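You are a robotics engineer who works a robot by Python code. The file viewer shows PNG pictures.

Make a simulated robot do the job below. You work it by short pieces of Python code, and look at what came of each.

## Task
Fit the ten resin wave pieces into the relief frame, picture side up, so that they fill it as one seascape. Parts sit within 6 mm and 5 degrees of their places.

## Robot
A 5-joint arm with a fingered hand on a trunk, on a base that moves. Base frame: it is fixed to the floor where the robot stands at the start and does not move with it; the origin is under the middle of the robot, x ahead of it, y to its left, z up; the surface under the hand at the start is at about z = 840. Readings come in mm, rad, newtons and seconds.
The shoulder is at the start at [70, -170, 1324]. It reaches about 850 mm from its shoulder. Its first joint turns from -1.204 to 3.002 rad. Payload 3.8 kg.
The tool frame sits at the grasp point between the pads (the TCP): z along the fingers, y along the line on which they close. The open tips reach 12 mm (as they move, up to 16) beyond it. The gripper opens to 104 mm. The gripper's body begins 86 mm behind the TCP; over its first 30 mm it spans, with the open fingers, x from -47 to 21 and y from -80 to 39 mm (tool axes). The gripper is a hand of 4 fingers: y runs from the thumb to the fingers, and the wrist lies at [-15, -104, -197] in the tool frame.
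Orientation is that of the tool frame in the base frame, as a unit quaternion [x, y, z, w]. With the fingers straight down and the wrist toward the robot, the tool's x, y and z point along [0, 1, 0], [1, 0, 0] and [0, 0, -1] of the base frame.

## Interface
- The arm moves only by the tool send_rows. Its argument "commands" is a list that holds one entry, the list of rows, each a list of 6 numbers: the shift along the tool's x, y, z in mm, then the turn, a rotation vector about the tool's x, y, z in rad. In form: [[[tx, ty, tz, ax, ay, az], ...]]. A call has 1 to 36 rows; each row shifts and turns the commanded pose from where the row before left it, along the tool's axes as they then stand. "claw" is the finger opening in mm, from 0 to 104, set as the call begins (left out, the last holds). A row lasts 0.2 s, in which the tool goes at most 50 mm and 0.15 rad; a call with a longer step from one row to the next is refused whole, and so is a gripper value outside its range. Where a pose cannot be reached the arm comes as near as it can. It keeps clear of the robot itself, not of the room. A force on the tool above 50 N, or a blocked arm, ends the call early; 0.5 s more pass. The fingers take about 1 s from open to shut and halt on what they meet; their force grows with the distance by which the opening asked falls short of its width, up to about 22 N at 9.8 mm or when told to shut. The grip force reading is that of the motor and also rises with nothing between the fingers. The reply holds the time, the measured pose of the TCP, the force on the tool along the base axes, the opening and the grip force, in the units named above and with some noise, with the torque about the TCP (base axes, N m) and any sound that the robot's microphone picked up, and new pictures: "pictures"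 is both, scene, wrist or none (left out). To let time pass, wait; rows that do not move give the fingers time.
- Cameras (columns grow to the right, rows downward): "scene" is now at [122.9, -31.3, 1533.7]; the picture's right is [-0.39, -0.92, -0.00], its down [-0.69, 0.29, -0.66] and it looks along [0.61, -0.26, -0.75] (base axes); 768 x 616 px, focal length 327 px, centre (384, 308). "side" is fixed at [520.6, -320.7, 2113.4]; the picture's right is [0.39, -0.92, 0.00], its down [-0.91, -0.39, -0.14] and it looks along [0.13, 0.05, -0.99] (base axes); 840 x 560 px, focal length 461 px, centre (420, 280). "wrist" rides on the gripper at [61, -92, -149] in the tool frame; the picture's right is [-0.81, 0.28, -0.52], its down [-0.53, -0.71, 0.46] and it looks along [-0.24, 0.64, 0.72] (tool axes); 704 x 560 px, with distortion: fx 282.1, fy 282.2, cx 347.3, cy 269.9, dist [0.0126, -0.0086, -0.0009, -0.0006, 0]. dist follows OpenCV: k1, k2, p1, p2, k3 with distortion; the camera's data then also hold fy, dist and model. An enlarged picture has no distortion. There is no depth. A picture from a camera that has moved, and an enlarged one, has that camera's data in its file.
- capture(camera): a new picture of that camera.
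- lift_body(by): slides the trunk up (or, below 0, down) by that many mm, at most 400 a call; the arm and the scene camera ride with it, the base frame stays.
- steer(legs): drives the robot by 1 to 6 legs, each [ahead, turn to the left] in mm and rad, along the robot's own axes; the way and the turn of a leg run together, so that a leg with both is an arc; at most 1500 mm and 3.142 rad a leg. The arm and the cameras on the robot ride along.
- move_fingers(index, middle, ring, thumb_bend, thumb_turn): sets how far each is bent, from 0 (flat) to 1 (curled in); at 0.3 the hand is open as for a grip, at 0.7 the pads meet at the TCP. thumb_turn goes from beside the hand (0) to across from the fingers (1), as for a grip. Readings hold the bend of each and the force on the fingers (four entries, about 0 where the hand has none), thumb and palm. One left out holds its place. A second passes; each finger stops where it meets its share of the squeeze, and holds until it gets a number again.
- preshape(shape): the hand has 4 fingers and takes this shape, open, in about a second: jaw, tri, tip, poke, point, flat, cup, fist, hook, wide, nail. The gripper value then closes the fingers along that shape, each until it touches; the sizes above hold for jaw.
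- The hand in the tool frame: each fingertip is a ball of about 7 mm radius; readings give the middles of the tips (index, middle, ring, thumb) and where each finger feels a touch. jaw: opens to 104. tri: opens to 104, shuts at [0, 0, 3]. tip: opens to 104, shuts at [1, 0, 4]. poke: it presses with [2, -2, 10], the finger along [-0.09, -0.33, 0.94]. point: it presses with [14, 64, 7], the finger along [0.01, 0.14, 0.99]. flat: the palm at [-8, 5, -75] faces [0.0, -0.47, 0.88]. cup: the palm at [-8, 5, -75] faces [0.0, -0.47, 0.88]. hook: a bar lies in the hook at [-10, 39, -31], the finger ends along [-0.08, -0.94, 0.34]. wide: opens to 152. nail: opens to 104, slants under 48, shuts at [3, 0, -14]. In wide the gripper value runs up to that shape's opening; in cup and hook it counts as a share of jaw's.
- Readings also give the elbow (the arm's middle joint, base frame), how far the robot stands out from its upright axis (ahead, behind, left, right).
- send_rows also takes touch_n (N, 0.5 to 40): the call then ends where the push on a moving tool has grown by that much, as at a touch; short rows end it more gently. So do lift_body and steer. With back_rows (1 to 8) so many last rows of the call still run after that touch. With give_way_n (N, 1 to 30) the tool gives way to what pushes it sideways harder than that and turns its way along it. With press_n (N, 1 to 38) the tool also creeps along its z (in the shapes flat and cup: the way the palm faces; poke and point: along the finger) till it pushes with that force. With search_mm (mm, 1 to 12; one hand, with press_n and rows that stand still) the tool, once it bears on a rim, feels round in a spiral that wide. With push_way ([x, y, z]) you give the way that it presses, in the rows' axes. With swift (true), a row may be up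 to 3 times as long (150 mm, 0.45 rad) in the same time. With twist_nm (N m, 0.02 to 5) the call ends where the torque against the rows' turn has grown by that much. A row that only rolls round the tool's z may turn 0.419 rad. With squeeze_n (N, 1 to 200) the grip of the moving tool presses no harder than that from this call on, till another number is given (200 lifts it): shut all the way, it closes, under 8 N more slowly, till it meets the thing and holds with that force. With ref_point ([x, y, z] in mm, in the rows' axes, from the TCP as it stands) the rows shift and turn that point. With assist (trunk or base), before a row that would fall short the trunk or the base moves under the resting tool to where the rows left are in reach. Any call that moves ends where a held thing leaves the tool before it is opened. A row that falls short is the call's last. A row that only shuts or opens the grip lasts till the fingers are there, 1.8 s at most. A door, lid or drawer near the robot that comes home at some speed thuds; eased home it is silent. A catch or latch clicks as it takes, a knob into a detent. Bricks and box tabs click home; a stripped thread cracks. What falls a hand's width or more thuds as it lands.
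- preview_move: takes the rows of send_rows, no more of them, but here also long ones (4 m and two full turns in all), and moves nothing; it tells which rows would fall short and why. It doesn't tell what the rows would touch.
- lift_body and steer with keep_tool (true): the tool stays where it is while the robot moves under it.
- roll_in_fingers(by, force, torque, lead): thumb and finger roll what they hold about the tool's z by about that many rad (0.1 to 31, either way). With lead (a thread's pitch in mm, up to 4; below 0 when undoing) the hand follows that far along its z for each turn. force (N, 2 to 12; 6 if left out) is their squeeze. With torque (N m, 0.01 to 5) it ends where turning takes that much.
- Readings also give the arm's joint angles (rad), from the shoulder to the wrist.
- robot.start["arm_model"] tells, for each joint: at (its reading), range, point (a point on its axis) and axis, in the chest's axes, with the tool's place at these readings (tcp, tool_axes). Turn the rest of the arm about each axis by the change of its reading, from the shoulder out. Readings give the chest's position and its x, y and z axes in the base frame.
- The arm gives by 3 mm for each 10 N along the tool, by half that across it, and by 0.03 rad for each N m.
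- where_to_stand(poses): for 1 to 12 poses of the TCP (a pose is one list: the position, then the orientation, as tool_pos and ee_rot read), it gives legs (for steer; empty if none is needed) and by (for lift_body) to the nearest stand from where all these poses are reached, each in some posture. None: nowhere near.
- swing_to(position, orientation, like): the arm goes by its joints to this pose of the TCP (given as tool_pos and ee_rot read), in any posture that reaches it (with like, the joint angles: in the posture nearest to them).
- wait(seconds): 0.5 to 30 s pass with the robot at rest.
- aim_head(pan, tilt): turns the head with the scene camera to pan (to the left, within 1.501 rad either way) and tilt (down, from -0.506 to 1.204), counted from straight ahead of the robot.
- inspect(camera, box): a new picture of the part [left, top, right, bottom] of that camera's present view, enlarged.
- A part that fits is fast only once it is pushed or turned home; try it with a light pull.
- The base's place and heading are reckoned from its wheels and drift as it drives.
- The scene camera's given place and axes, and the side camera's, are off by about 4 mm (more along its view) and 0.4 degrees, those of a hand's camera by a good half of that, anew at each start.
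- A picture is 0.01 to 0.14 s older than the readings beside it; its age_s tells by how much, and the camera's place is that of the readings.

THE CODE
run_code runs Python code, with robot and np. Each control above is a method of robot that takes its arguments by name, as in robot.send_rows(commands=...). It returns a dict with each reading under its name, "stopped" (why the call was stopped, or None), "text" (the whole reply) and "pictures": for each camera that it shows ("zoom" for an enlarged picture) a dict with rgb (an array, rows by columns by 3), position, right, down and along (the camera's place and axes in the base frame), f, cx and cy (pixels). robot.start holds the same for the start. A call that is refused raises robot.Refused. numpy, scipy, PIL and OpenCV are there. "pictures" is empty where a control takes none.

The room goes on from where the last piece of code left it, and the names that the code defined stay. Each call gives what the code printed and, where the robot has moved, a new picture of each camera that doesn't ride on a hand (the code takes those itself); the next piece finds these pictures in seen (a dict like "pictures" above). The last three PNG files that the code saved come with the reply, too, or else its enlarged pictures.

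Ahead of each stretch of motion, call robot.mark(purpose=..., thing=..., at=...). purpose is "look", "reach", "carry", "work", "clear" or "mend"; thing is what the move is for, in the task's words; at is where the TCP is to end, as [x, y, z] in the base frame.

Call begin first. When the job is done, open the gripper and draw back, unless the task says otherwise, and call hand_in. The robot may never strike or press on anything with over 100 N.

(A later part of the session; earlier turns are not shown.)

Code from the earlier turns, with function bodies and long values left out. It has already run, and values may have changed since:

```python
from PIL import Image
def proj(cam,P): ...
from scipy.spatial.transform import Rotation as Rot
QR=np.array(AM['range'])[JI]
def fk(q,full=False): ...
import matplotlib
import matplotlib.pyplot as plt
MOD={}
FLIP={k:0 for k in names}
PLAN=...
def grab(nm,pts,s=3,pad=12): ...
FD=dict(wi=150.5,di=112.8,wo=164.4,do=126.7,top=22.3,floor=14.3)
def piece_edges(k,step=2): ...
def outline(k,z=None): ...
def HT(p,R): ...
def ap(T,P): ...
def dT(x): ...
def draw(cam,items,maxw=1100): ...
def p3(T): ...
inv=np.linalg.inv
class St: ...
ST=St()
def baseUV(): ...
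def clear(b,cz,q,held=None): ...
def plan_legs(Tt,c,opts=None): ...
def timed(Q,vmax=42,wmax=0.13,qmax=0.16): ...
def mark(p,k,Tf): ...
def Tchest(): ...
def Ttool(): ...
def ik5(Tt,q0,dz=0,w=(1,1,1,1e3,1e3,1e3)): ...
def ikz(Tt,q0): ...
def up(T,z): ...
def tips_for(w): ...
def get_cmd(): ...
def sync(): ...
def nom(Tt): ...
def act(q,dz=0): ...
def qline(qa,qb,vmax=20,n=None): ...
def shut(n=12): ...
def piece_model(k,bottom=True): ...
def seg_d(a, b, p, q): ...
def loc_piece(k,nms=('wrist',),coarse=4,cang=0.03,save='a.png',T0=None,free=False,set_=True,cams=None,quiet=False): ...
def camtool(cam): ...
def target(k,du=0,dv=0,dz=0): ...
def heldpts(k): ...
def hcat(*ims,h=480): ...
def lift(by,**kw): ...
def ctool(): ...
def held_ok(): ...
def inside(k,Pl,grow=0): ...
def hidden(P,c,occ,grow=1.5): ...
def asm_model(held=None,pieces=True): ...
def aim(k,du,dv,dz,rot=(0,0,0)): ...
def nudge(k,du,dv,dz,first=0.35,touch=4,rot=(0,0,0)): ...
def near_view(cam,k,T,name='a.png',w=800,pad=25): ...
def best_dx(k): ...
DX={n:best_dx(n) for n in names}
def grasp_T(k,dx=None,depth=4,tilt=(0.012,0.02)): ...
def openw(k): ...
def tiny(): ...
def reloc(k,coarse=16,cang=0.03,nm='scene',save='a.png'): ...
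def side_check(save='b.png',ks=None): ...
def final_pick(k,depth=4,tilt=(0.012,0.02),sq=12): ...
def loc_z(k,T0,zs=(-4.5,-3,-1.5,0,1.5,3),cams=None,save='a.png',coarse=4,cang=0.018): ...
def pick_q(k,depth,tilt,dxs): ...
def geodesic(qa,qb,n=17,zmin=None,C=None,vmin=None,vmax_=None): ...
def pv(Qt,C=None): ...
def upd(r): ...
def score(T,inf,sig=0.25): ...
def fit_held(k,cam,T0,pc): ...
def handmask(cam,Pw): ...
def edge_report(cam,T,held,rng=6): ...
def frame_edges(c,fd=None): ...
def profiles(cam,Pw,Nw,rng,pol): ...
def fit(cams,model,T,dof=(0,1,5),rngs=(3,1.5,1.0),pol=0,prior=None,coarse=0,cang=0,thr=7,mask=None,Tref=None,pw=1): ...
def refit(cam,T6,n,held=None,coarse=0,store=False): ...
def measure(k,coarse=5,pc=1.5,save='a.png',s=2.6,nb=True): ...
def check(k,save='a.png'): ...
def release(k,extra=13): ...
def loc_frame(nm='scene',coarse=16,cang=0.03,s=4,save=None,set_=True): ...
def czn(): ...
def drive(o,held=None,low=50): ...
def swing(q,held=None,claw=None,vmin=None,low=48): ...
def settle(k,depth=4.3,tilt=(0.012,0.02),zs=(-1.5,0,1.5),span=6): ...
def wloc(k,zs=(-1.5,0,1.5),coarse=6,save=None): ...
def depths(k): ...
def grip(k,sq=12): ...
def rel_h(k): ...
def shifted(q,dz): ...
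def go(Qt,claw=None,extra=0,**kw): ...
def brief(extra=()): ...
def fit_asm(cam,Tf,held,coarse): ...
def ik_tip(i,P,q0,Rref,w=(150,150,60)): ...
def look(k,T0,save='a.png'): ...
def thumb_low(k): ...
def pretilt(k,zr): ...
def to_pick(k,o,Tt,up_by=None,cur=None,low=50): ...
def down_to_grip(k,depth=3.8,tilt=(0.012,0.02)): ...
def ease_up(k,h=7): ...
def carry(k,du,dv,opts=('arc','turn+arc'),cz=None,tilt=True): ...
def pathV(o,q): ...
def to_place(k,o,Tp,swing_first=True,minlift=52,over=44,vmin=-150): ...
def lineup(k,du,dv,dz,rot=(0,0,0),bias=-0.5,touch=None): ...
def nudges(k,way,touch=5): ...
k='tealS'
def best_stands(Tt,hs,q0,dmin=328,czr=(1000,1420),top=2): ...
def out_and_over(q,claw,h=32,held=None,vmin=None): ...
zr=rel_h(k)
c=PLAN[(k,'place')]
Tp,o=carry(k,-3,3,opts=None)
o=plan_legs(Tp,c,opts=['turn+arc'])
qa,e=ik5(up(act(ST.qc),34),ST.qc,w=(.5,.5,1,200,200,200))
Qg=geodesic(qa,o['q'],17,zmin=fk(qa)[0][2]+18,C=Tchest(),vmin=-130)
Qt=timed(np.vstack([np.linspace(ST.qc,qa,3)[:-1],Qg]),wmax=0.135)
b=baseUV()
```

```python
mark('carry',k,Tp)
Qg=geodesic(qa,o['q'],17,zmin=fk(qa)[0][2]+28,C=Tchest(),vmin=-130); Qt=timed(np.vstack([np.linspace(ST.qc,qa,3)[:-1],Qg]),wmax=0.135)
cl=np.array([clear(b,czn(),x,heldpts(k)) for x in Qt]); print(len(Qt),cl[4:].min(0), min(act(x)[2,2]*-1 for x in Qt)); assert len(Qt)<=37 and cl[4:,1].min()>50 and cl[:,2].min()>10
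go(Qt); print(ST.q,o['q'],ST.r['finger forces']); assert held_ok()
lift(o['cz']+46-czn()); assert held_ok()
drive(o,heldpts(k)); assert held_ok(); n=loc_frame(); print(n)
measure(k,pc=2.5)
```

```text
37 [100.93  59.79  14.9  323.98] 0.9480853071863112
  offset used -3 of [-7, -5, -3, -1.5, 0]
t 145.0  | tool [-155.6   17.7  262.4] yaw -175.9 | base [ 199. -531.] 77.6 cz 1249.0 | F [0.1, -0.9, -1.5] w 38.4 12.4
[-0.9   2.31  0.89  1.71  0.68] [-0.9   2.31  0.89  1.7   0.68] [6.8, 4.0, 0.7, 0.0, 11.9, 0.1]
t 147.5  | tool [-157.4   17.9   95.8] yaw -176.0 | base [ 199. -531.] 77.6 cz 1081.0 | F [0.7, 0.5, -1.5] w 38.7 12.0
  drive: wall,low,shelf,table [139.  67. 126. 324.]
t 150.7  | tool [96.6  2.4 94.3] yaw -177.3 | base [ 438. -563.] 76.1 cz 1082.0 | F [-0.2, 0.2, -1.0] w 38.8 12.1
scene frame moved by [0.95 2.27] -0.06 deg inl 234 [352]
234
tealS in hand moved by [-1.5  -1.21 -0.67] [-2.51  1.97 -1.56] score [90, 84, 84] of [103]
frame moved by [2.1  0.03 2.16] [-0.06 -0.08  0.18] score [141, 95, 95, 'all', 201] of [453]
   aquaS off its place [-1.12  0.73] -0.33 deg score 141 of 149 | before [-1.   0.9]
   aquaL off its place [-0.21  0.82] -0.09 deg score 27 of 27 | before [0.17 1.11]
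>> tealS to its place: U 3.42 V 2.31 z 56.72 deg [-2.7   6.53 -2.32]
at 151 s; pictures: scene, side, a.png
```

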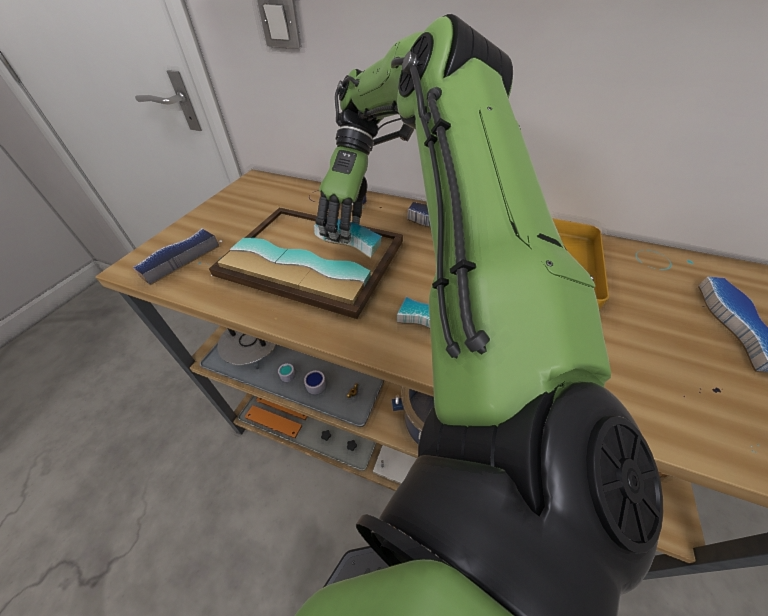

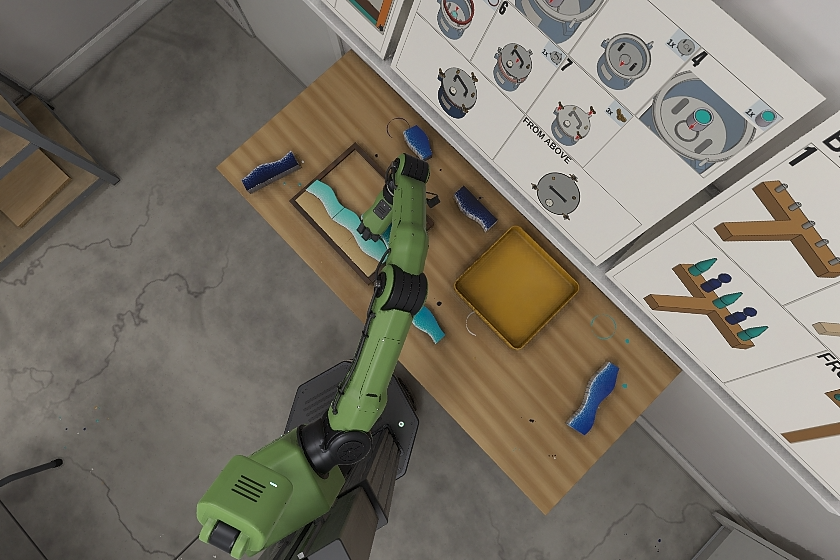

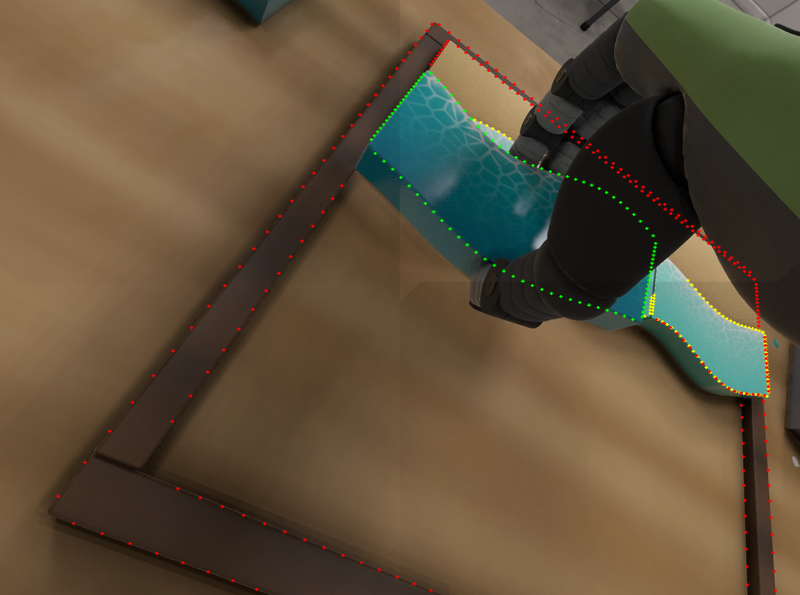

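```python
zr=rel_h(k); rot=pretilt(k,zr); print(zr,rot, MOD[k]['xs'][[0,-1]])
lineup(k,-2.5,3.5,15.5,rot=rot); measure(k); print(rel_h(k), (ap(inv(ST.TF)@ST.tool,ST.r['fingertips'])-[0,0,FD['floor']]).round(1))
```

```text
12.273903061098997 (0, 0.08, 0) [-60.46  63.54]
  height after the arm move 17.3, trunk -1.7
Traceback (most recent call last):
  File "code101", line 2, in <module>
    lineup(k,-2.5,3.5,15.5,rot=rot); measure(k); print(rel_h(k), (ap(inv(ST.TF)@ST.tool,ST.r['fingertips'])-[0,0,FD['floor']]).round(1))
    ~~~~~~^^^^^^^^^^^^^^^^^^^^^^^^^
  File "code85", line 4, in lineup
    print('  height after the arm move %.1f, trunk %.1f'%(zz,d)); assert zz>max(dz-1,27)
                                                                         ^^^^^^^^^^^^^^^
AssertionError
at 151 s; pictures: scene, side
```

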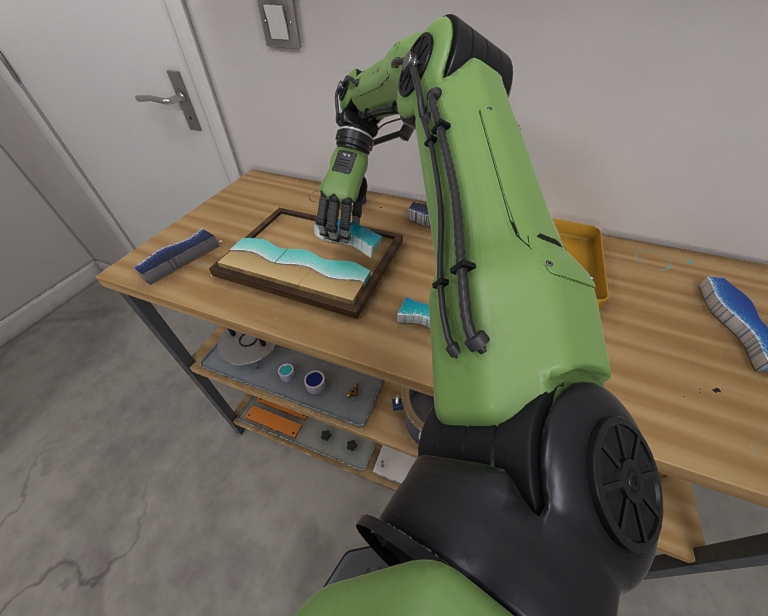

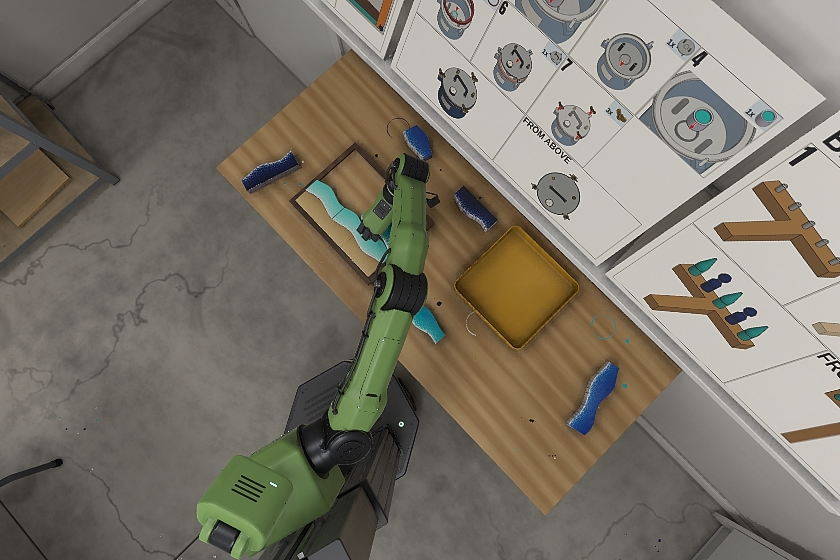

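```python
sync(); w=(1,1,1,200,200,300)
q1,e1=ik5(nom(aim(k,-2.0,4.0,32,rot)),ST.qc,w=w); q2,e2=ik5(nom(aim(k,-2.5,3.8,16,rot)),q1,w=w); print(e1[:3],np.degrees(e1[3:]),e2[:3],np.degrees(e2[3:]),q2)
Qt=timed(np.vstack([ST.qc,q1,q2]),vmax=14,wmax=.04); print(len(Qt))
go(Qt); measure(k); print(rel_h(k), (ap(inv(ST.TF)@ST.tool,ST.r['fingertips'])-[0,0,FD['floor']]).round(1))
```

```text
[-0.83  0.49 -0.14] [-0.36 -0.06 -0.01] [ 0.12 -0.07  0.03] [0.05 0.01 0.  ] [-1.02  2.34  0.86  1.64  0.62]
7
t 152.3  | tool [86.1  1.7 51.2] yaw -175.4 | base [ 433. -566.] 76.0 cz 1082.0 | F [-0.5, 0.1, -0.7] w 38.8 11.2
tealS in hand moved by [0.26 1.1  0.7 ] [ 1.93 -0.92  0.06] score [89] of [102]
frame moved by [-0.53  0.83 -0.44] [ 0.03 -0.07  0.08] score [142, 142, 142, 'all', 186] of [462]
   aquaS off its place [-0.83  0.7 ] -0.33 deg score 65 of 73 | before [-1.   0.9]
   aquaL off its place [0.51 0.93] 0.02 deg score 72 of 91 | before [0.17 1.11]
>> tealS to its place: U -2.74 V 5.28 z 16.91 deg [ 2.21  4.05 -0.16]
12.375763391575491 [[ 94.  -18.   32.9]
 [ 78.2 -22.6  34.5]
 [ 61.  -29.3  38.8]
 [ 83.5  36.   34.2]]
at 152 s; pictures: scene, side, a.png
```

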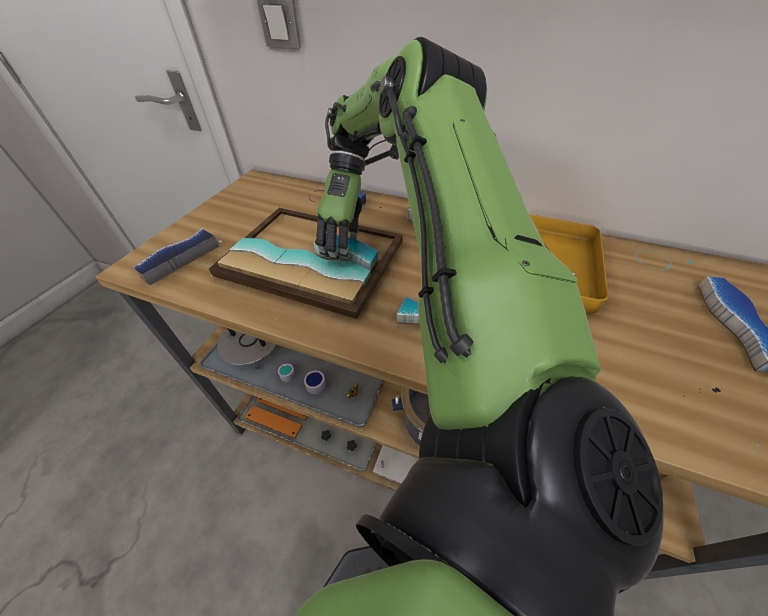

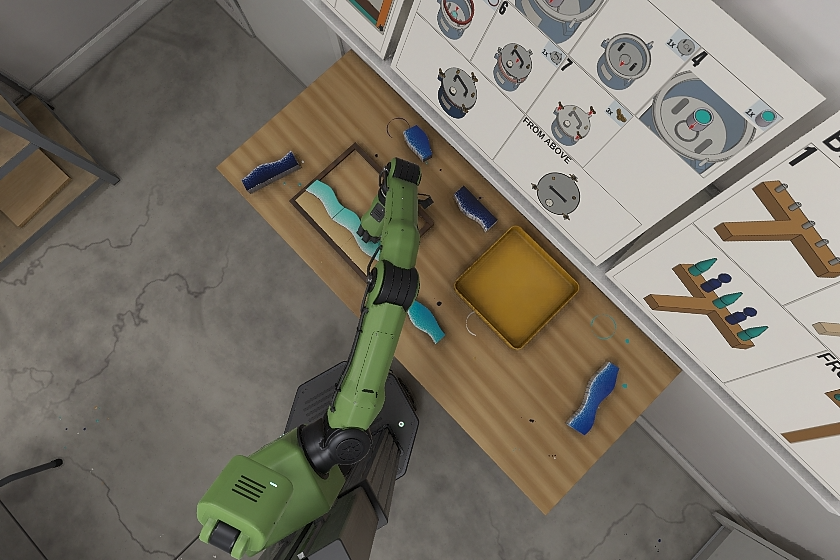

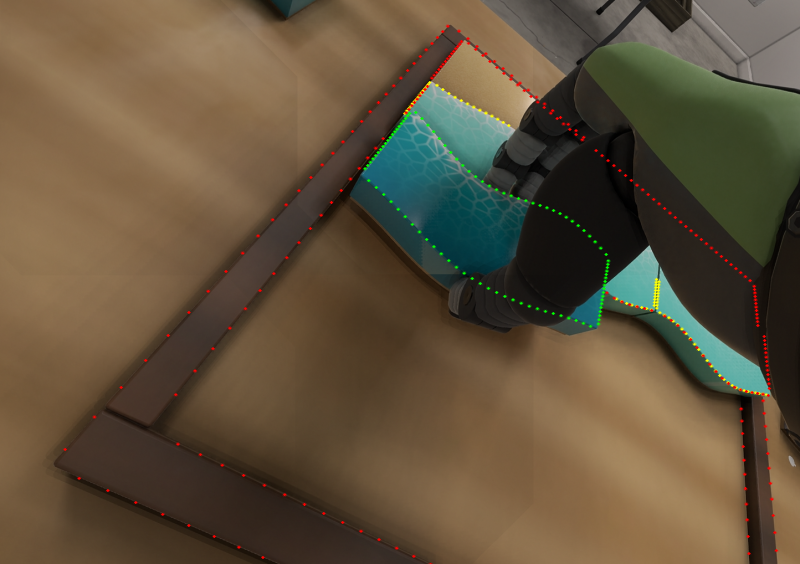

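```python
nudges(k,[(-2.0,3.0,14.0,(0.02,0.095,0)),(-1.0,0.9,13.3,(0.02,0.10,0))],touch=4); measure(k); print(rel_h(k), (ap(inv(ST.TF)@ST.tool,ST.r['fingertips'])-[0,0,FD['floor']]).round(1))
o_=ap(ST.rel,outline(k,0)); i=np.argsort(-o_[:,0])[:6]; print((o_[i]-[0,0,FD['floor']]).round(1), FD)
```

```text
left over [ 0.3 -0.2  0.1] [0.4 0.  0. ]
  left over [ 0. -0.  0.] [0. 0. 0.]
t 153.7  | tool [90.1 -4.3 47.1] yaw -175.1 | base [ 433. -567.] 75.9 cz 1082.0 | F [0.9, -0.6, -1.5] w 38.8 11.9
   [7.0, 3.6, 0.6, 0.0, 12.0, 0.0]
tealS in hand moved by [0.07 0.13 0.16] [-0.27 -0.22  0.29] score [96] of [102]
frame moved by [ 1.44 -1.19 -0.08] [-0.01 -0.13 -0.02] score [116, 116, 115, 'all', 166] of [432]
   aquaS off its place [-0.67  0.82] -0.29 deg score 71 of 80 | before [-1.   0.9]
   aquaL off its place [0.41 0.76] 0.03 deg score 75 of 91 | before [0.17 1.11]
>> tealS to its place: U -1.13 V 1.24 z 12.61 deg [1.08 5.26 0.41]
12.676126403682252 [[ 96.  -21.8  28.5]
 [ 80.3 -26.5  30.6]
 [ 63.2 -33.2  35.4]
 [ 85.3  32.1  29.2]]
[[148.3 -26.5   6.3]
 [148.   17.7   7.1]
 [147.3 -26.3   6.3]
 [147.   17.7   7.2]
 [146.3 -26.2   6.4]
 [146.   17.8   7.3]] {'wi': 150.7, 'di': 113.05, 'wo': 164.45, 'do': 126.8, 'top': 22.3, 'floor': 14.3}
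at 154 s; pictures: scene, side, a.png
```

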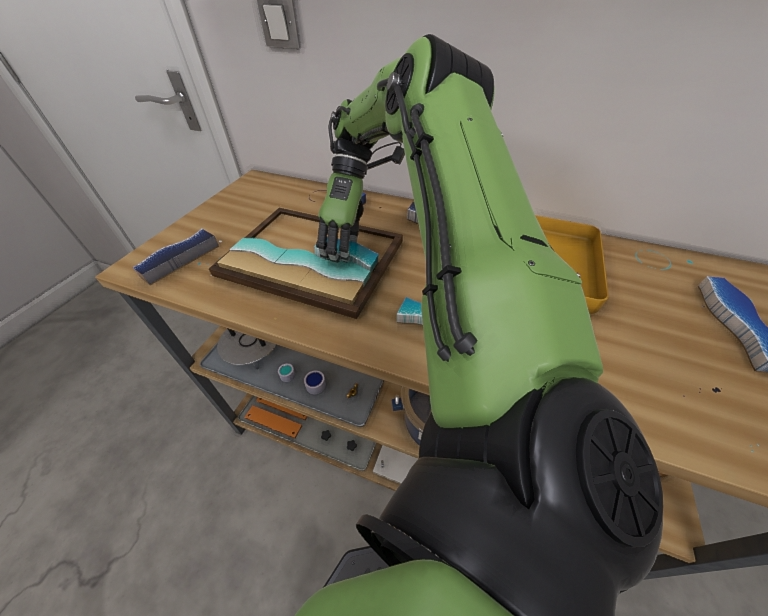

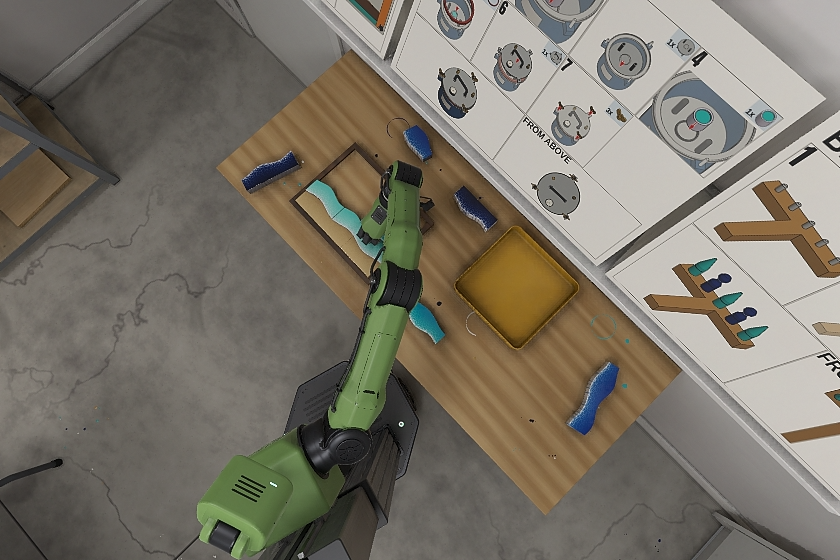

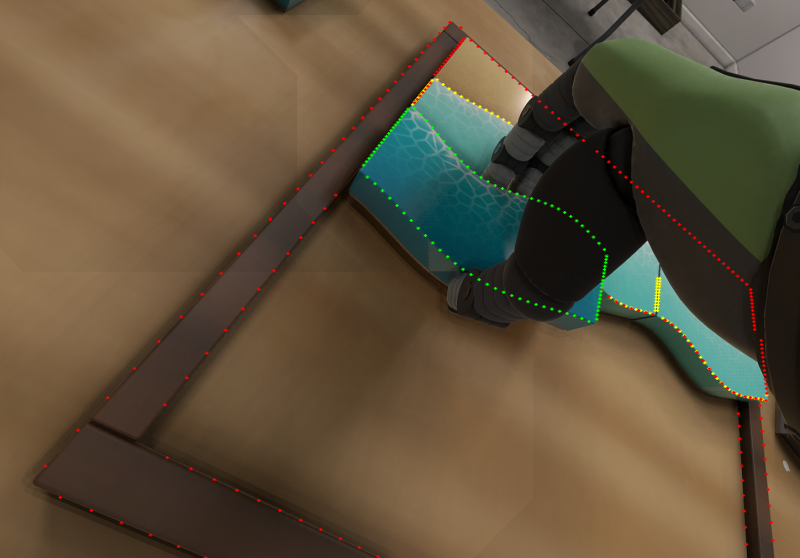

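```python
release(k)
```

```text
t 155.1  | tool [88.8 -3.4 46.8] yaw -175.1 | base [ 432. -566.] 75.9 cz 1082.0 | F [0.3, -0.7, -0.2] w 63.7 0.0
    finger forces [0.0, 0.0, 0.0, 0.0, 0.0, 0.0]
frame moved by [ 0.11 -0.07 -0.12] [116, 116, 116, 'all', 168] [433]
>> tealS flat off its place [-0.01  2.19 -0.  ] [ 0.    0.   -1.79] score 86 [113]
>> tealS free off its place [ 0.05  2.42 -0.21] [ 1.6  -0.09 -2.  ] score 107 [113]
at 155 s; pictures: scene, side, a.png
```

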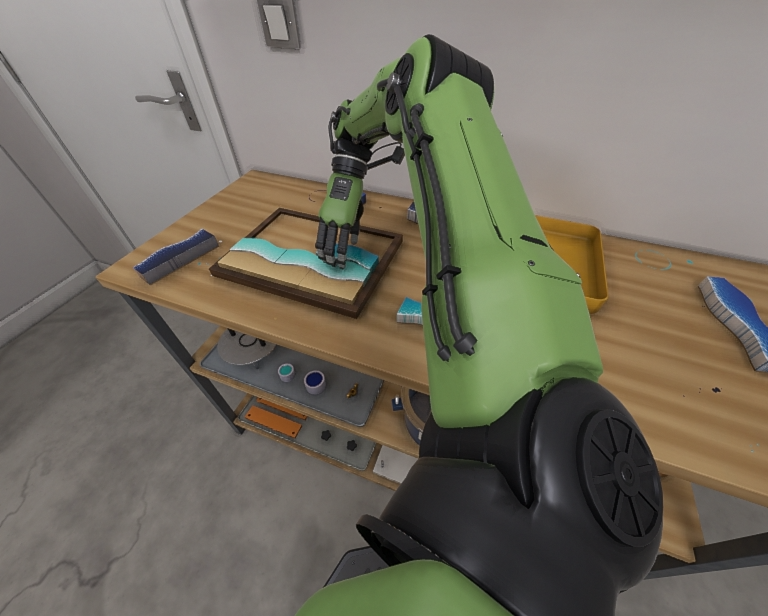

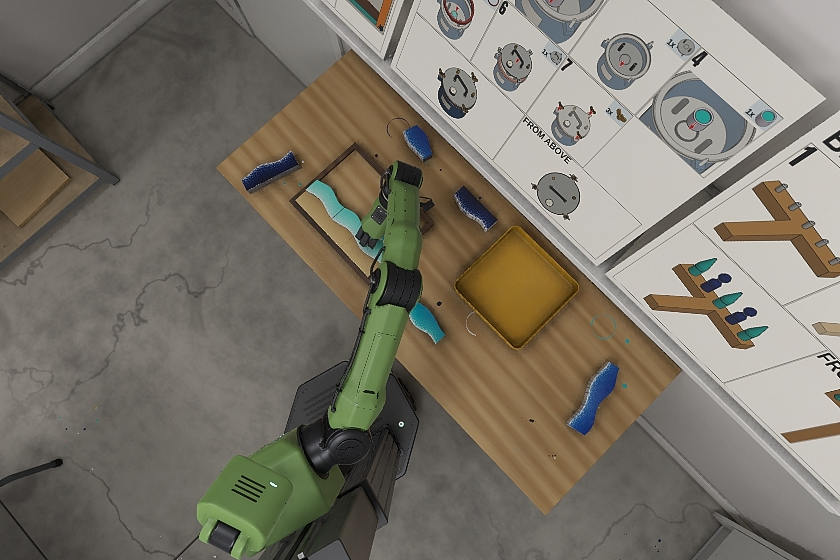

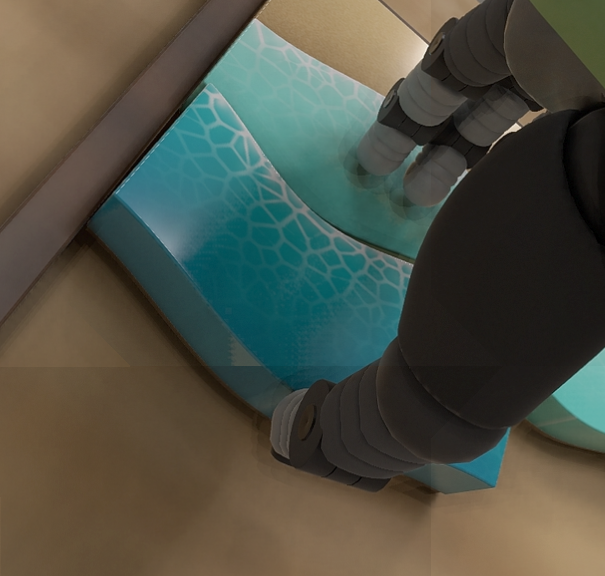

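```python
k2='tealL'; m=MOD[k2]; print(DX, FLIP, m['xs'][[0,-1]], m['cen'], p3(m['T']))
for x in range(-40,41,5): print(x, np.interp(x,m['xs'],m['lo']).round(1), np.interp(x,m['xs'],m['hi']).round(1), np.degrees(np.arctan((np.interp(x+1,m['xs'],m['lo'])-np.interp(x-1,m['xs'],m['lo']))/2)).round(0), np.degrees(np.arctan((np.interp(x+1,m['xs'],m['hi'])-np.interp(x-1,m['xs'],m['hi']))/2)).round(0))
import matplotlib; matplotlib.use('Agg'); import matplotlib.pyplot as plt
fig,ax=plt.subplots(figsize=(9,7))
for n in MOD:
    o_=ap(target(n),outline(n)); ax.plot(o_[:,0],o_[:,1]); t=target(n); ax.plot(t[0,3],t[1,3],'k+'); ax.text(t[0,3]+2,t[1,3],n)
ax.set_aspect('equal'); ax.grid(); fig.savefig('a.png',dpi=90); plt.close(fig)
```

```text
{'sandL': (0, 0, 40.33837837663854), 'sandS': (0, 0, 38.69860500821196), 'aquaS': (0, 0, 42.96674623880532), 'aquaL': (0, 0, 38.74536903159912), 'tealL': (0, 0, 55.03076051902665), 'tealS': (0, 0, 47.591518600548696), 'blueS': (0, 0, 54.20213866005154), 'blueL': (0, 0, 39.25481788984647), 'navyL': (0, 0, 46.79867347436618), 'navyS': (0, 0, 47.2327773748705)} {'sandL': 0, 'sandS': 0, 'aquaS': 0, 'aquaL': 0, 'tealL': 0, 'tealS': 1, 'blueS': 0, 'blueL': 0, 'navyL': 0, 'navyS': 0} [-87.32  86.68] [-62.18   0.36] [322.02 -81.55  -0.02]
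-40 -16.3 18.2 -3.0 12.0
-35 -16.8 19.4 -9.0 15.0
-30 -17.8 20.8 -14.0 16.0
-25 -19.3 22.3 -18.0 17.0
-20 -21.0 23.7 -20.0 16.0
-15 -22.8 25.1 -20.0 14.0
-10 -24.5 26.2 -18.0 11.0
-5 -26.1 27.1 -16.0 9.0
0 -27.3 27.8 -12.0 6.0
5 -28.1 28.2 -6.0 4.0
10 -28.3 28.4 0.0 1.0
15 -28.0 28.4 6.0 -2.0
20 -27.2 28.1 11.0 -5.0
25 -26.0 27.4 16.0 -9.0
30 -24.4 26.4 19.0 -13.0
35 -22.5 25.2 21.0 -15.0
40 -20.7 23.9 20.0 -15.0
Traceback (most recent call last):
  File "code105", line 3, in <module>
    import matplotlib; matplotlib.use('Agg'); import matplotlib.pyplot as plt
    ^^^^^^^^^^^^^^^^^
ModuleNotFoundError: No module named 'matplotlib'
at 155 s; pictures: none, as the robot has not moved
```

```python
cur=k; k='tealL'; FLIP[k]=1
for TL in [(-0.015,0.045),(-0.015,0.02),(-0.015,0.0),(-0.025,0.03)]:
    G=grasp_T(k,depth=4.5,tilt=TL); print(TL,(MOD[k]['h']-ap(G,tips_for(DX[k][2]))[:,2]).round(1),G[:3,3])
TL=(-0.02,0.035); Tt=MOD[k]['T']@grasp_T(k,depth=4.5,tilt=TL); print(openw(k))
for s in best_stands(Tt,(70,75,80,85),np.array([-0.93,2.33,0.9,1.65,0.7]),czr=(950,1120),top=5): print(s)
c=PLAN[(k,'pick')].copy(); c[:4]=[670,-625,np.radians(76),1030]; c[10]=0.22; c[11:16]=[-0.93,2.32,0.88,1.68,0.68]
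o=plan_legs(Tt,c,opts=['arc','turn+arc','arc+turn']); tiny()
```

```text
(-0.015, 0.045) [4.9 5.5 2.3 4.5] [ 0.   -0.19 22.2 ]
(-0.015, 0.02) [5.  5.2 1.6 4.5] [ 0.   -0.19 22.22]
(-0.015, 0.0) [5.2 5.  1.1 4.5] [ 0.   -0.19 22.22]
(-0.025, 0.03) [4.3 4.6 1.2 4.5] [ 0.   -0.19 22.56]
73.0
(np.float64(0.26), 85, 748, -584, np.int64(1000), array([-0.87,  2.31,  0.89,  1.66,  0.94]))
(np.float64(0.26), 85, 749, -559, np.int64(1050), array([-0.89,  2.3 ,  1.06,  1.47,  0.92]))
(np.float64(0.26), 85, 748, -534, np.int64(1075), array([-0.88,  2.3 ,  1.2 ,  1.35,  0.93]))
(np.float64(0.25), 85, 753, -559, np.int64(1025), array([-0.86,  2.31,  1.03,  1.53,  0.95]))
(np.float64(0.25), 85, 745, -584, np.int64(1025), array([-0.9 ,  2.29,  0.93,  1.6 ,  0.91]))
arc cost 3.0 [[-253.9, 0.0213]] [ 679. -625.] 77.1 cz 1024 [-0.93  2.35  0.91  1.65  0.81] dmin 362
turn+arc cost 4.5 [[0.0, 0.0032], [-254.1, 0.0185]] [ 679. -625.] 77.2 cz 1024 [-0.93  2.35  0.92  1.65  0.81] dmin 362
arc+turn cost 4.5 [[-254.1, 0.0249], [0.0, -0.0032]] [ 679. -625.] 77.2 cz 1024 [-0.93  2.35  0.92  1.65  0.81] dmin 362
at 155 s; pictures: a.png
```

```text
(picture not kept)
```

```python
mark('clear',cur,up(Ttool(),35))
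out_and_over(o['q'],openw(k),h=20)
mark('reach',k,Tt); drive(o); n=loc_frame(); print(n)
sync(); q,dz=ikz(nom(Tt),ST.qc); print(q,dz,ST.qc, (inv(Tt)@Ttool())[:3,3])
cam=grab('wrist',ap(ST.TF@MOD[k]['T'],np.vstack([outline(k),outline(k,0)])),s=3,pad=25)
T,inf=fit([cam],piece_model(k),ST.TF@MOD[k]['T'],coarse=7,cang=0.03,rngs=(1.0,0.8),mask=handmask); print(p3(inv(ST.TF@MOD[k]['T'])@T),inf['inl'],inf['of'],ST.TF[2,3])
Image.fromarray(draw(cam,[(ap(T,piece_model(k)(ap(inv(T),cam['position']))[0][::2]),(255,0,0))],700)).save('a.png')
```

```text
rows 5 wall 169.0 shelf 125.0 low [33. 42. 59. 66. 65. 65.] 65.0 [[-1.0, 0.0], [-2.0, 0.0], [-3.0, -5.0]]
t 156.5  | tool [ 85.9 -14.1  78. ] yaw 177.7 | base [ 432. -566.] 75.9 cz 1082.0 | F [-0.2, -0.2, 0.2] w 71.1 0.0
  drive: wall,low,shelf,table [182.  64. 123. 362.]
t 158.6  | tool [328.3 -80.   79.5] yaw 178.0 | base [ 681. -626.] 76.5 cz 1082.0 | F [-0.3, -0.9, 0.1] w 71.1 0.1
scene frame moved by [ 3.19 -0.63] -0.28 deg inl 290 [338]
290
[-0.93  2.36  0.95  1.62  0.82] -53.474523720178624 [-0.93  2.35  0.93  1.64  0.82] [  5.43  -2.98 -57.  ]
[-0.75  2.68 -0.  ] 149 [200] 841.5699400589037
at 159 s; pictures: scene, side, a.png
```

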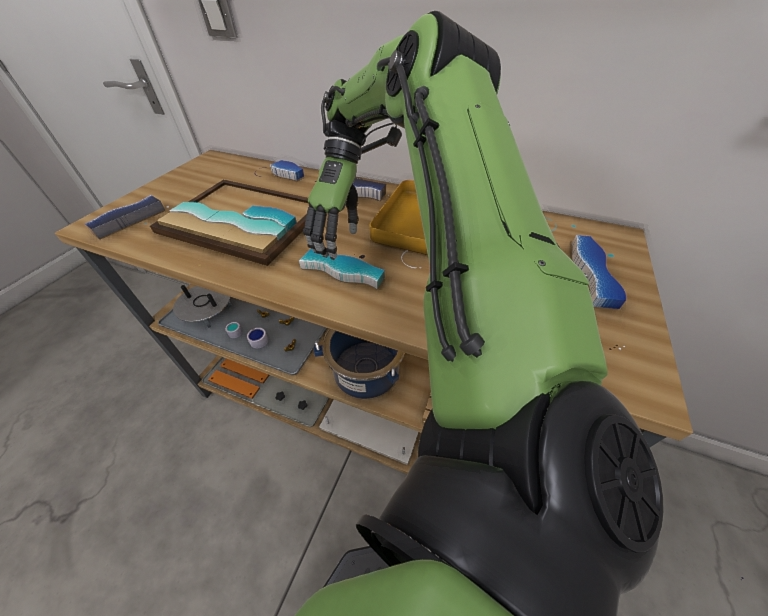

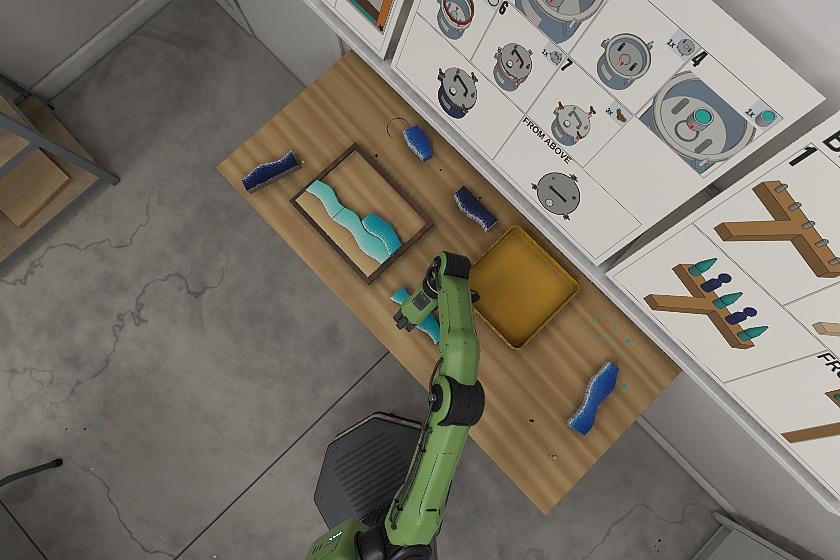

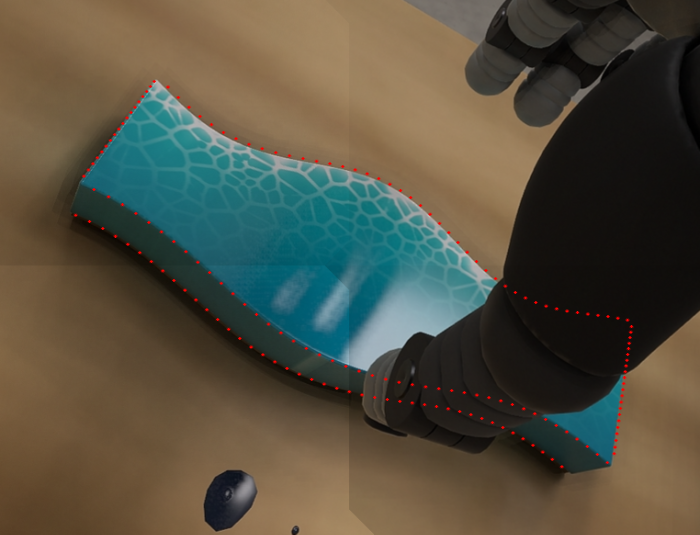

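```python
T,cams=loc_z(k,ST.TF@MOD[k]['T'],zs=(-3,-1.5,0,1.5),coarse=6); print(T[2,3])
assert abs(T[2,3]-840.5)<2.5
down_to_grip(k,depth=4.5,tilt=TL); print(ST.TF[2,3],(inv(MOD[k]['T'])@Ttool())[:3,3])
```

```text
tealL [(97, [-0.4, 1.1, -3.3]), (97, [-0.4, 1.1, -3.4]), (97, [-0.4, 1.1, -3.4]), (89, [-0.7, 2.3, -1.0])] [149]
838.251784448535
   tealL [(98, [-0.4, 1.1, -3.3]), (98, [-0.4, 1.1, -3.3]), (89, [-0.7, 2.3, -1.0])] [149]
  off the grasp (tool x,y) [ 3.87 -3.01] [-0.45  0.04  0.51]
t 159.5  | tool [319.  -81.8  84.7] yaw 178.7 | base [ 680. -623.] 76.7 cz 1082.0 | F [0.4, 0.3, -0.1] w 71.1 0.0
t 160.8  | tool [317.7 -82.2  22.2] yaw 178.5 | base [ 680. -623.] 76.7 cz 1019.0 | F [-0.5, -0.6, -0.3] w 71.1 0.1
   tealL [(98, [-1.0, -0.5, -0.1])] [164]
  tip depths [5.03 5.31 1.84 4.32]
838.1796529266703 [-3.35 -0.21 22.28]
at 161 s; pictures: scene, side, a.png
```

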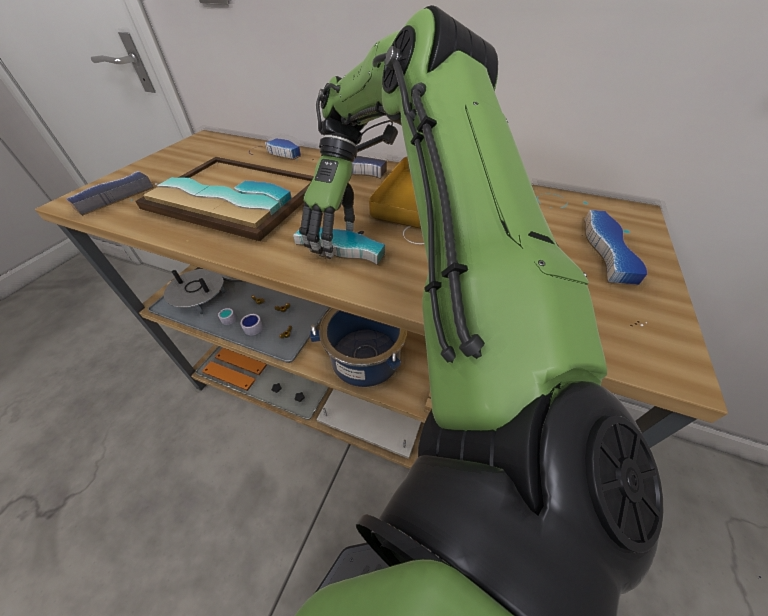

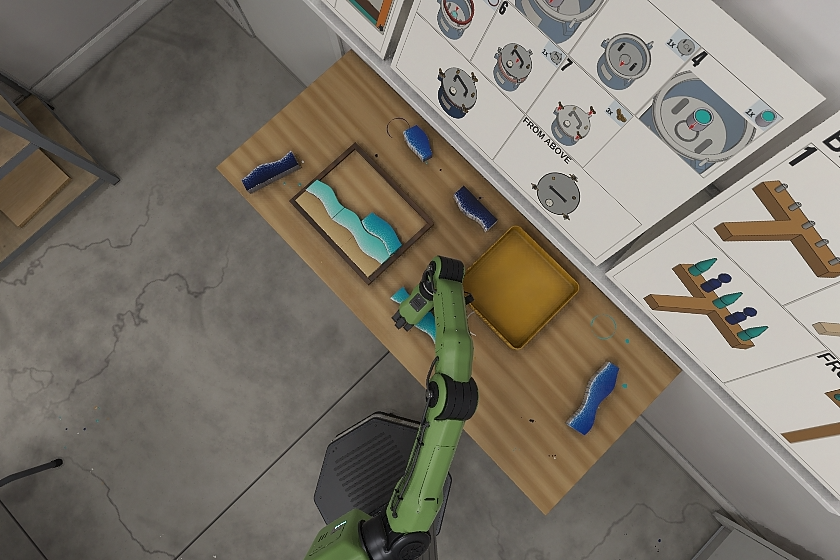

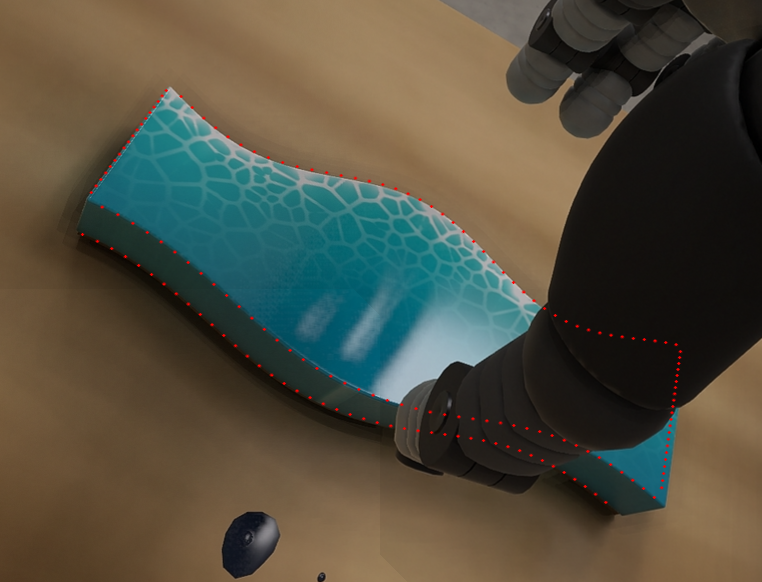

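```python
grip(k); mark('carry',k,target(k,0,2,12)@inv(ST.G))
ok=ease_up(k); print(ok, ST.r['finger forces'], thumb_low(k), rel_h(k), ST.G)
```

```text
t 162.5  | tool [319.7 -82.   22.1] yaw 178.5 | base [ 681. -623.] 76.6 cz 1019.0 | F [0.7, -0.8, 0.7] w 47.6 11.9
    fingertips [[6.0, 31.1, 3.8], [-10.9, 27.9, 4.7], [-27.9, 24.5, 0.0], [0.1, -33.7, 3.2]]
    finger forces [4.9, 2.7, 0.0, 0.0, 7.9, 0.1]
  pushed by [ 1.61 -1.72] -0.5
tealL in hand moved by [-0.11  1.02  0.74] [ 0.93 -0.2   0.05] score [114] of [150]
  touch in piece [[2.7, -26.5, 18.1], [-13.6, -23.0, 18.1], None, [-3.2, 29.1, 16.9]] h 23.5
t 163.8  | tool [320.5 -81.8  29.3] yaw 178.5 | base [ 681. -623.] 76.6 cz 1019.0 | F [-0.4, 0.7, -1.9] w 46.0 12.0
   [6.5, 4.2, 0.0, 0.0, 10.7, 0.1] [[6.0, 31.1, 3.8], [-11.2, 27.1, 4.0], [-28.5, 23.6, 0.6], [0.1, -33.7, 3.2]]
tealL in hand moved by [-0.51  1.33  0.73] [ 0.41  1.13 -0.1 ] score [122, 122, 122] of [152]
True [6.5, 4.2, 0.0, 0.0, 10.7, 0.1] 8.0723812288416 12.8276187711584 [[ 1.    0.01  0.05  2.69]
 [ 0.01 -1.    0.04 -1.4 ]
 [ 0.05 -0.04 -1.   20.64]
 [ 0.    0.    0.    1.  ]]
at 164 s; pictures: scene, side, a.png
```

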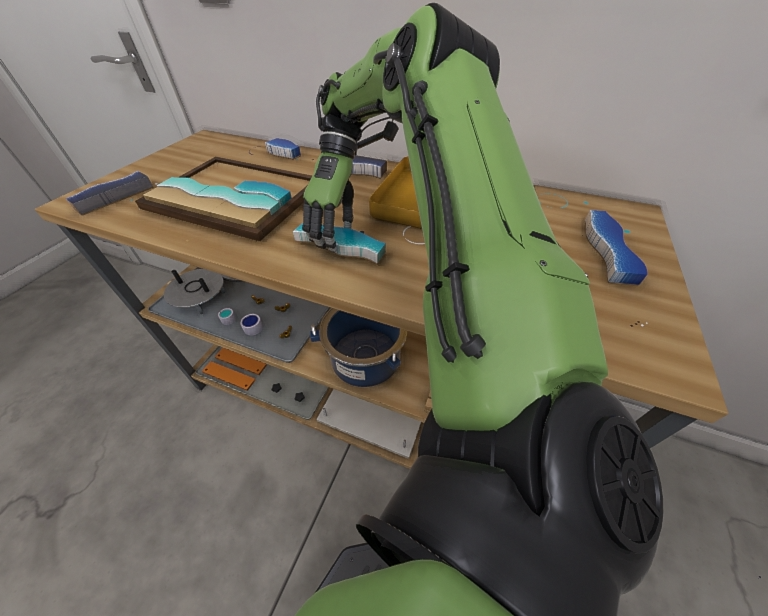

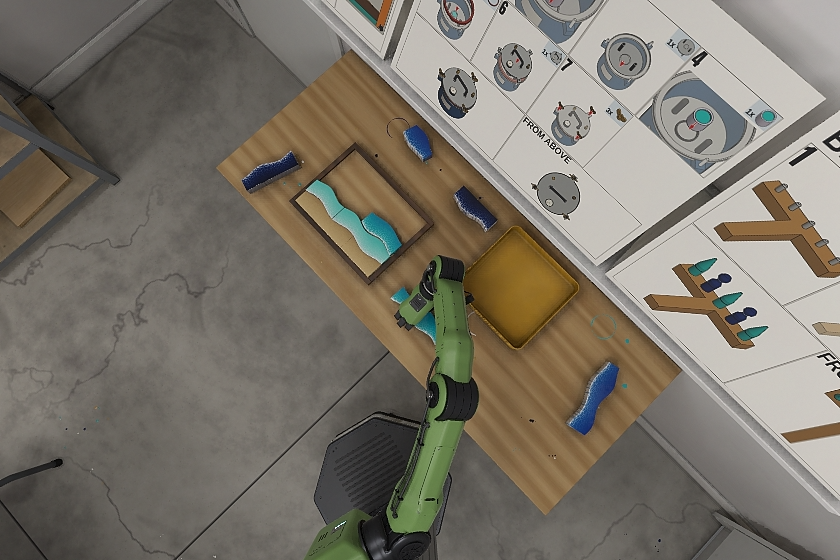

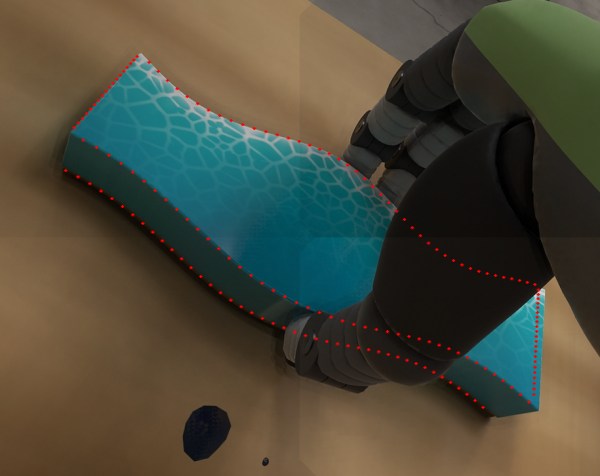

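```python
zr=rel_h(k); Tp=target(k,0,3,zr)@dT(np.r_[0,0,0,np.array(pretilt(k,zr))])@inv(ST.G); print(Tp,pretilt(k,zr))
for s in best_stands(Tp,(70,75,80,85),np.array([-0.93,2.33,0.9,1.65,0.7]),czr=(950,1120),top=8): print(s)
c=PLAN[(k,'place')]; c[:4]=[290,-540,np.radians(78),1040]; c[10]=0.2; c[11:16]=[-0.93,2.32,0.9,1.65,0.75]
Tp,o=carry(k,0,3,opts=None)
T0=ST.tool@ST.G; cam=grab('wrist',ap(T0,np.vstack([outline(k),outline(k,0)])),s=4,pad=20)
Image.fromarray(draw(cam,[(ap(T0,piece_edges(k)[0][::3]),(255,0,0))],1100)).save('a.png')
```

```text
[[  0.99   0.     0.12 -67.39]
 [  0.01  -1.    -0.04   1.33]
 [  0.12   0.04  -0.99  47.31]
 [  0.     0.     0.     1.  ]] (0, -0.07819258947986164, 0)
(np.float64(0.18), 80, 302, -534, np.int64(1025), array([-0.97,  2.36,  0.78,  1.81,  0.87]))
(np.float64(0.16), 75, 270, -534, np.int64(1050), array([-0.97,  2.41,  0.92,  1.71,  0.82]))
(np.float64(0.15), 75, 273, -534, np.int64(1025), array([-0.94,  2.42,  0.89,  1.76,  0.85]))
(np.float64(0.15), 75, 261, -559, np.int64(1025), array([-1.01,  2.39,  0.76,  1.85,  0.8 ]))
(np.float64(0.15), 80, 300, -534, np.int64(1050), array([-1.  ,  2.34,  0.82,  1.76,  0.84]))
(np.float64(0.14), 75, 274, -534, np.int64(1000), array([-0.91,  2.43,  0.86,  1.82,  0.87]))
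(np.float64(0.14), 75, 266, -534, np.int64(1075), array([-1.01,  2.39,  0.95,  1.65,  0.8 ]))
(np.float64(0.13), 75, 273, -534, np.int64(975), array([-0.88,  2.44,  0.83,  1.87,  0.89]))
arc cost 4.6 [[402.2, 0.0194]] [ 289. -534.] 77.8 cz 1032 [-0.97  2.38  0.84  1.78  0.85] dmin 328
arc+turn cost 5.8 [[395.8, -0.0017], [0.0, 0.0385]] [ 296. -531.] 78.7 cz 1030 [-0.96  2.37  0.83  1.78  0.86] dmin 326
turn+arc cost 5.9 [[0.0, -0.0385], [395.9, 0.0753]] [ 296. -531.] 78.7 cz 1030 [-0.96  2.37  0.83  1.78  0.86] dmin 326
arc+arc cost 34.0 [[1265.2, 0.4588], [-922.3, -0.2587]] [ 343. -530.] 88.1 cz 1048 [-1.04  2.24  0.65  1.84  0.86] dmin 321
  release height 12.8 tilt -4.5
at 164 s; pictures: a.png
```

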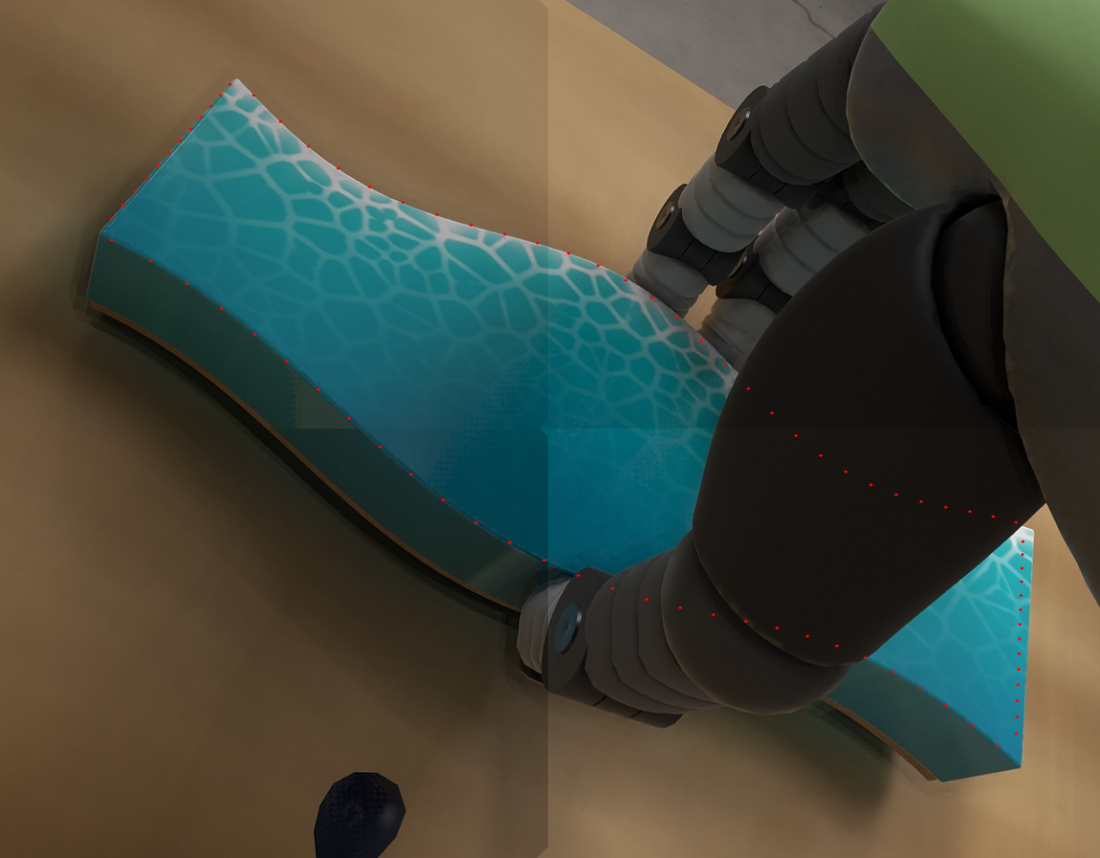

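```python
for rn in [(3,2,1.2,0.8,0.6),(2.5,2.5,1.5,1.0,0.7)]:
    T,inf=fit([cam],piece_edges(k),T0,dof=range(6),prior=(5,5,5,.05,.05,.1),rngs=rn,mask=handmask); d=inv(T0)@T
    c_,P,uv,n,sc,_=inf['obs'][0]; r=((proj(c_,ap(T,P))-uv)*n).sum(1)/sc
    print(d[:3,3],np.degrees(Rot.from_matrix(d[:3,:3]).as_rotvec()),score(T,inf),inf['of'])
    print('left end',r[P[:,0]<-87].round(1),'right end',r[P[:,0]>86.5].round(1))
Image.fromarray(draw(cam,[(ap(T,piece_edges(k)[0][::3]),(255,0,0))],1100)).save('a.png')
```

```text
[-0.23  0.58  0.84] [ 0.08  0.82 -0.55] 138.8705410202152 [153]
left end [-0.2 -0.2 -0.1 -0.2 -0.2 -0.2 -0.1 -0.1 -0.1 -0.1 -0.1 -0.  -0.1 -0.1  0.  -0.  -0.   0.1  0.1  0.   0.1  0.1  0.1  0.1  0.2  0.2  0.1  0.2  0.2] right end [-0.2 -0.2 -0.2 -0.2 -0.2 -0.2 -0.2 -0.2 -0.1 -0.1 -0.1 -0.1 -0.1 -0.1 -0.  -0.  -0.  -0.  -0.   0.   0.   0.   0.   0.   0.1  0.1  0.1  0.1  0.1  0.1  0.1  0.1  0.1  0.1  0.1]
[-0.23  0.58  0.82] [ 0.08  0.84 -0.57] 138.87610738572255 [153]
left end [-0.2 -0.2 -0.2 -0.2 -0.2 -0.2 -0.1 -0.1 -0.1 -0.1 -0.1 -0.1 -0.1 -0.1  0.  -0.  -0.   0.1  0.1  0.1  0.1  0.1  0.1  0.1  0.2  0.2  0.1  0.2  0.2] right end [-0.2 -0.2 -0.2 -0.2 -0.2 -0.2 -0.2 -0.2 -0.1 -0.1 -0.1 -0.1 -0.1 -0.1 -0.1 -0.  -0.  -0.  -0.   0.   0.   0.   0.   0.   0.   0.1  0.1  0.1  0.1  0.1  0.1  0.1  0.1  0.1  0.1]
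at 164 s; pictures: a.png
```

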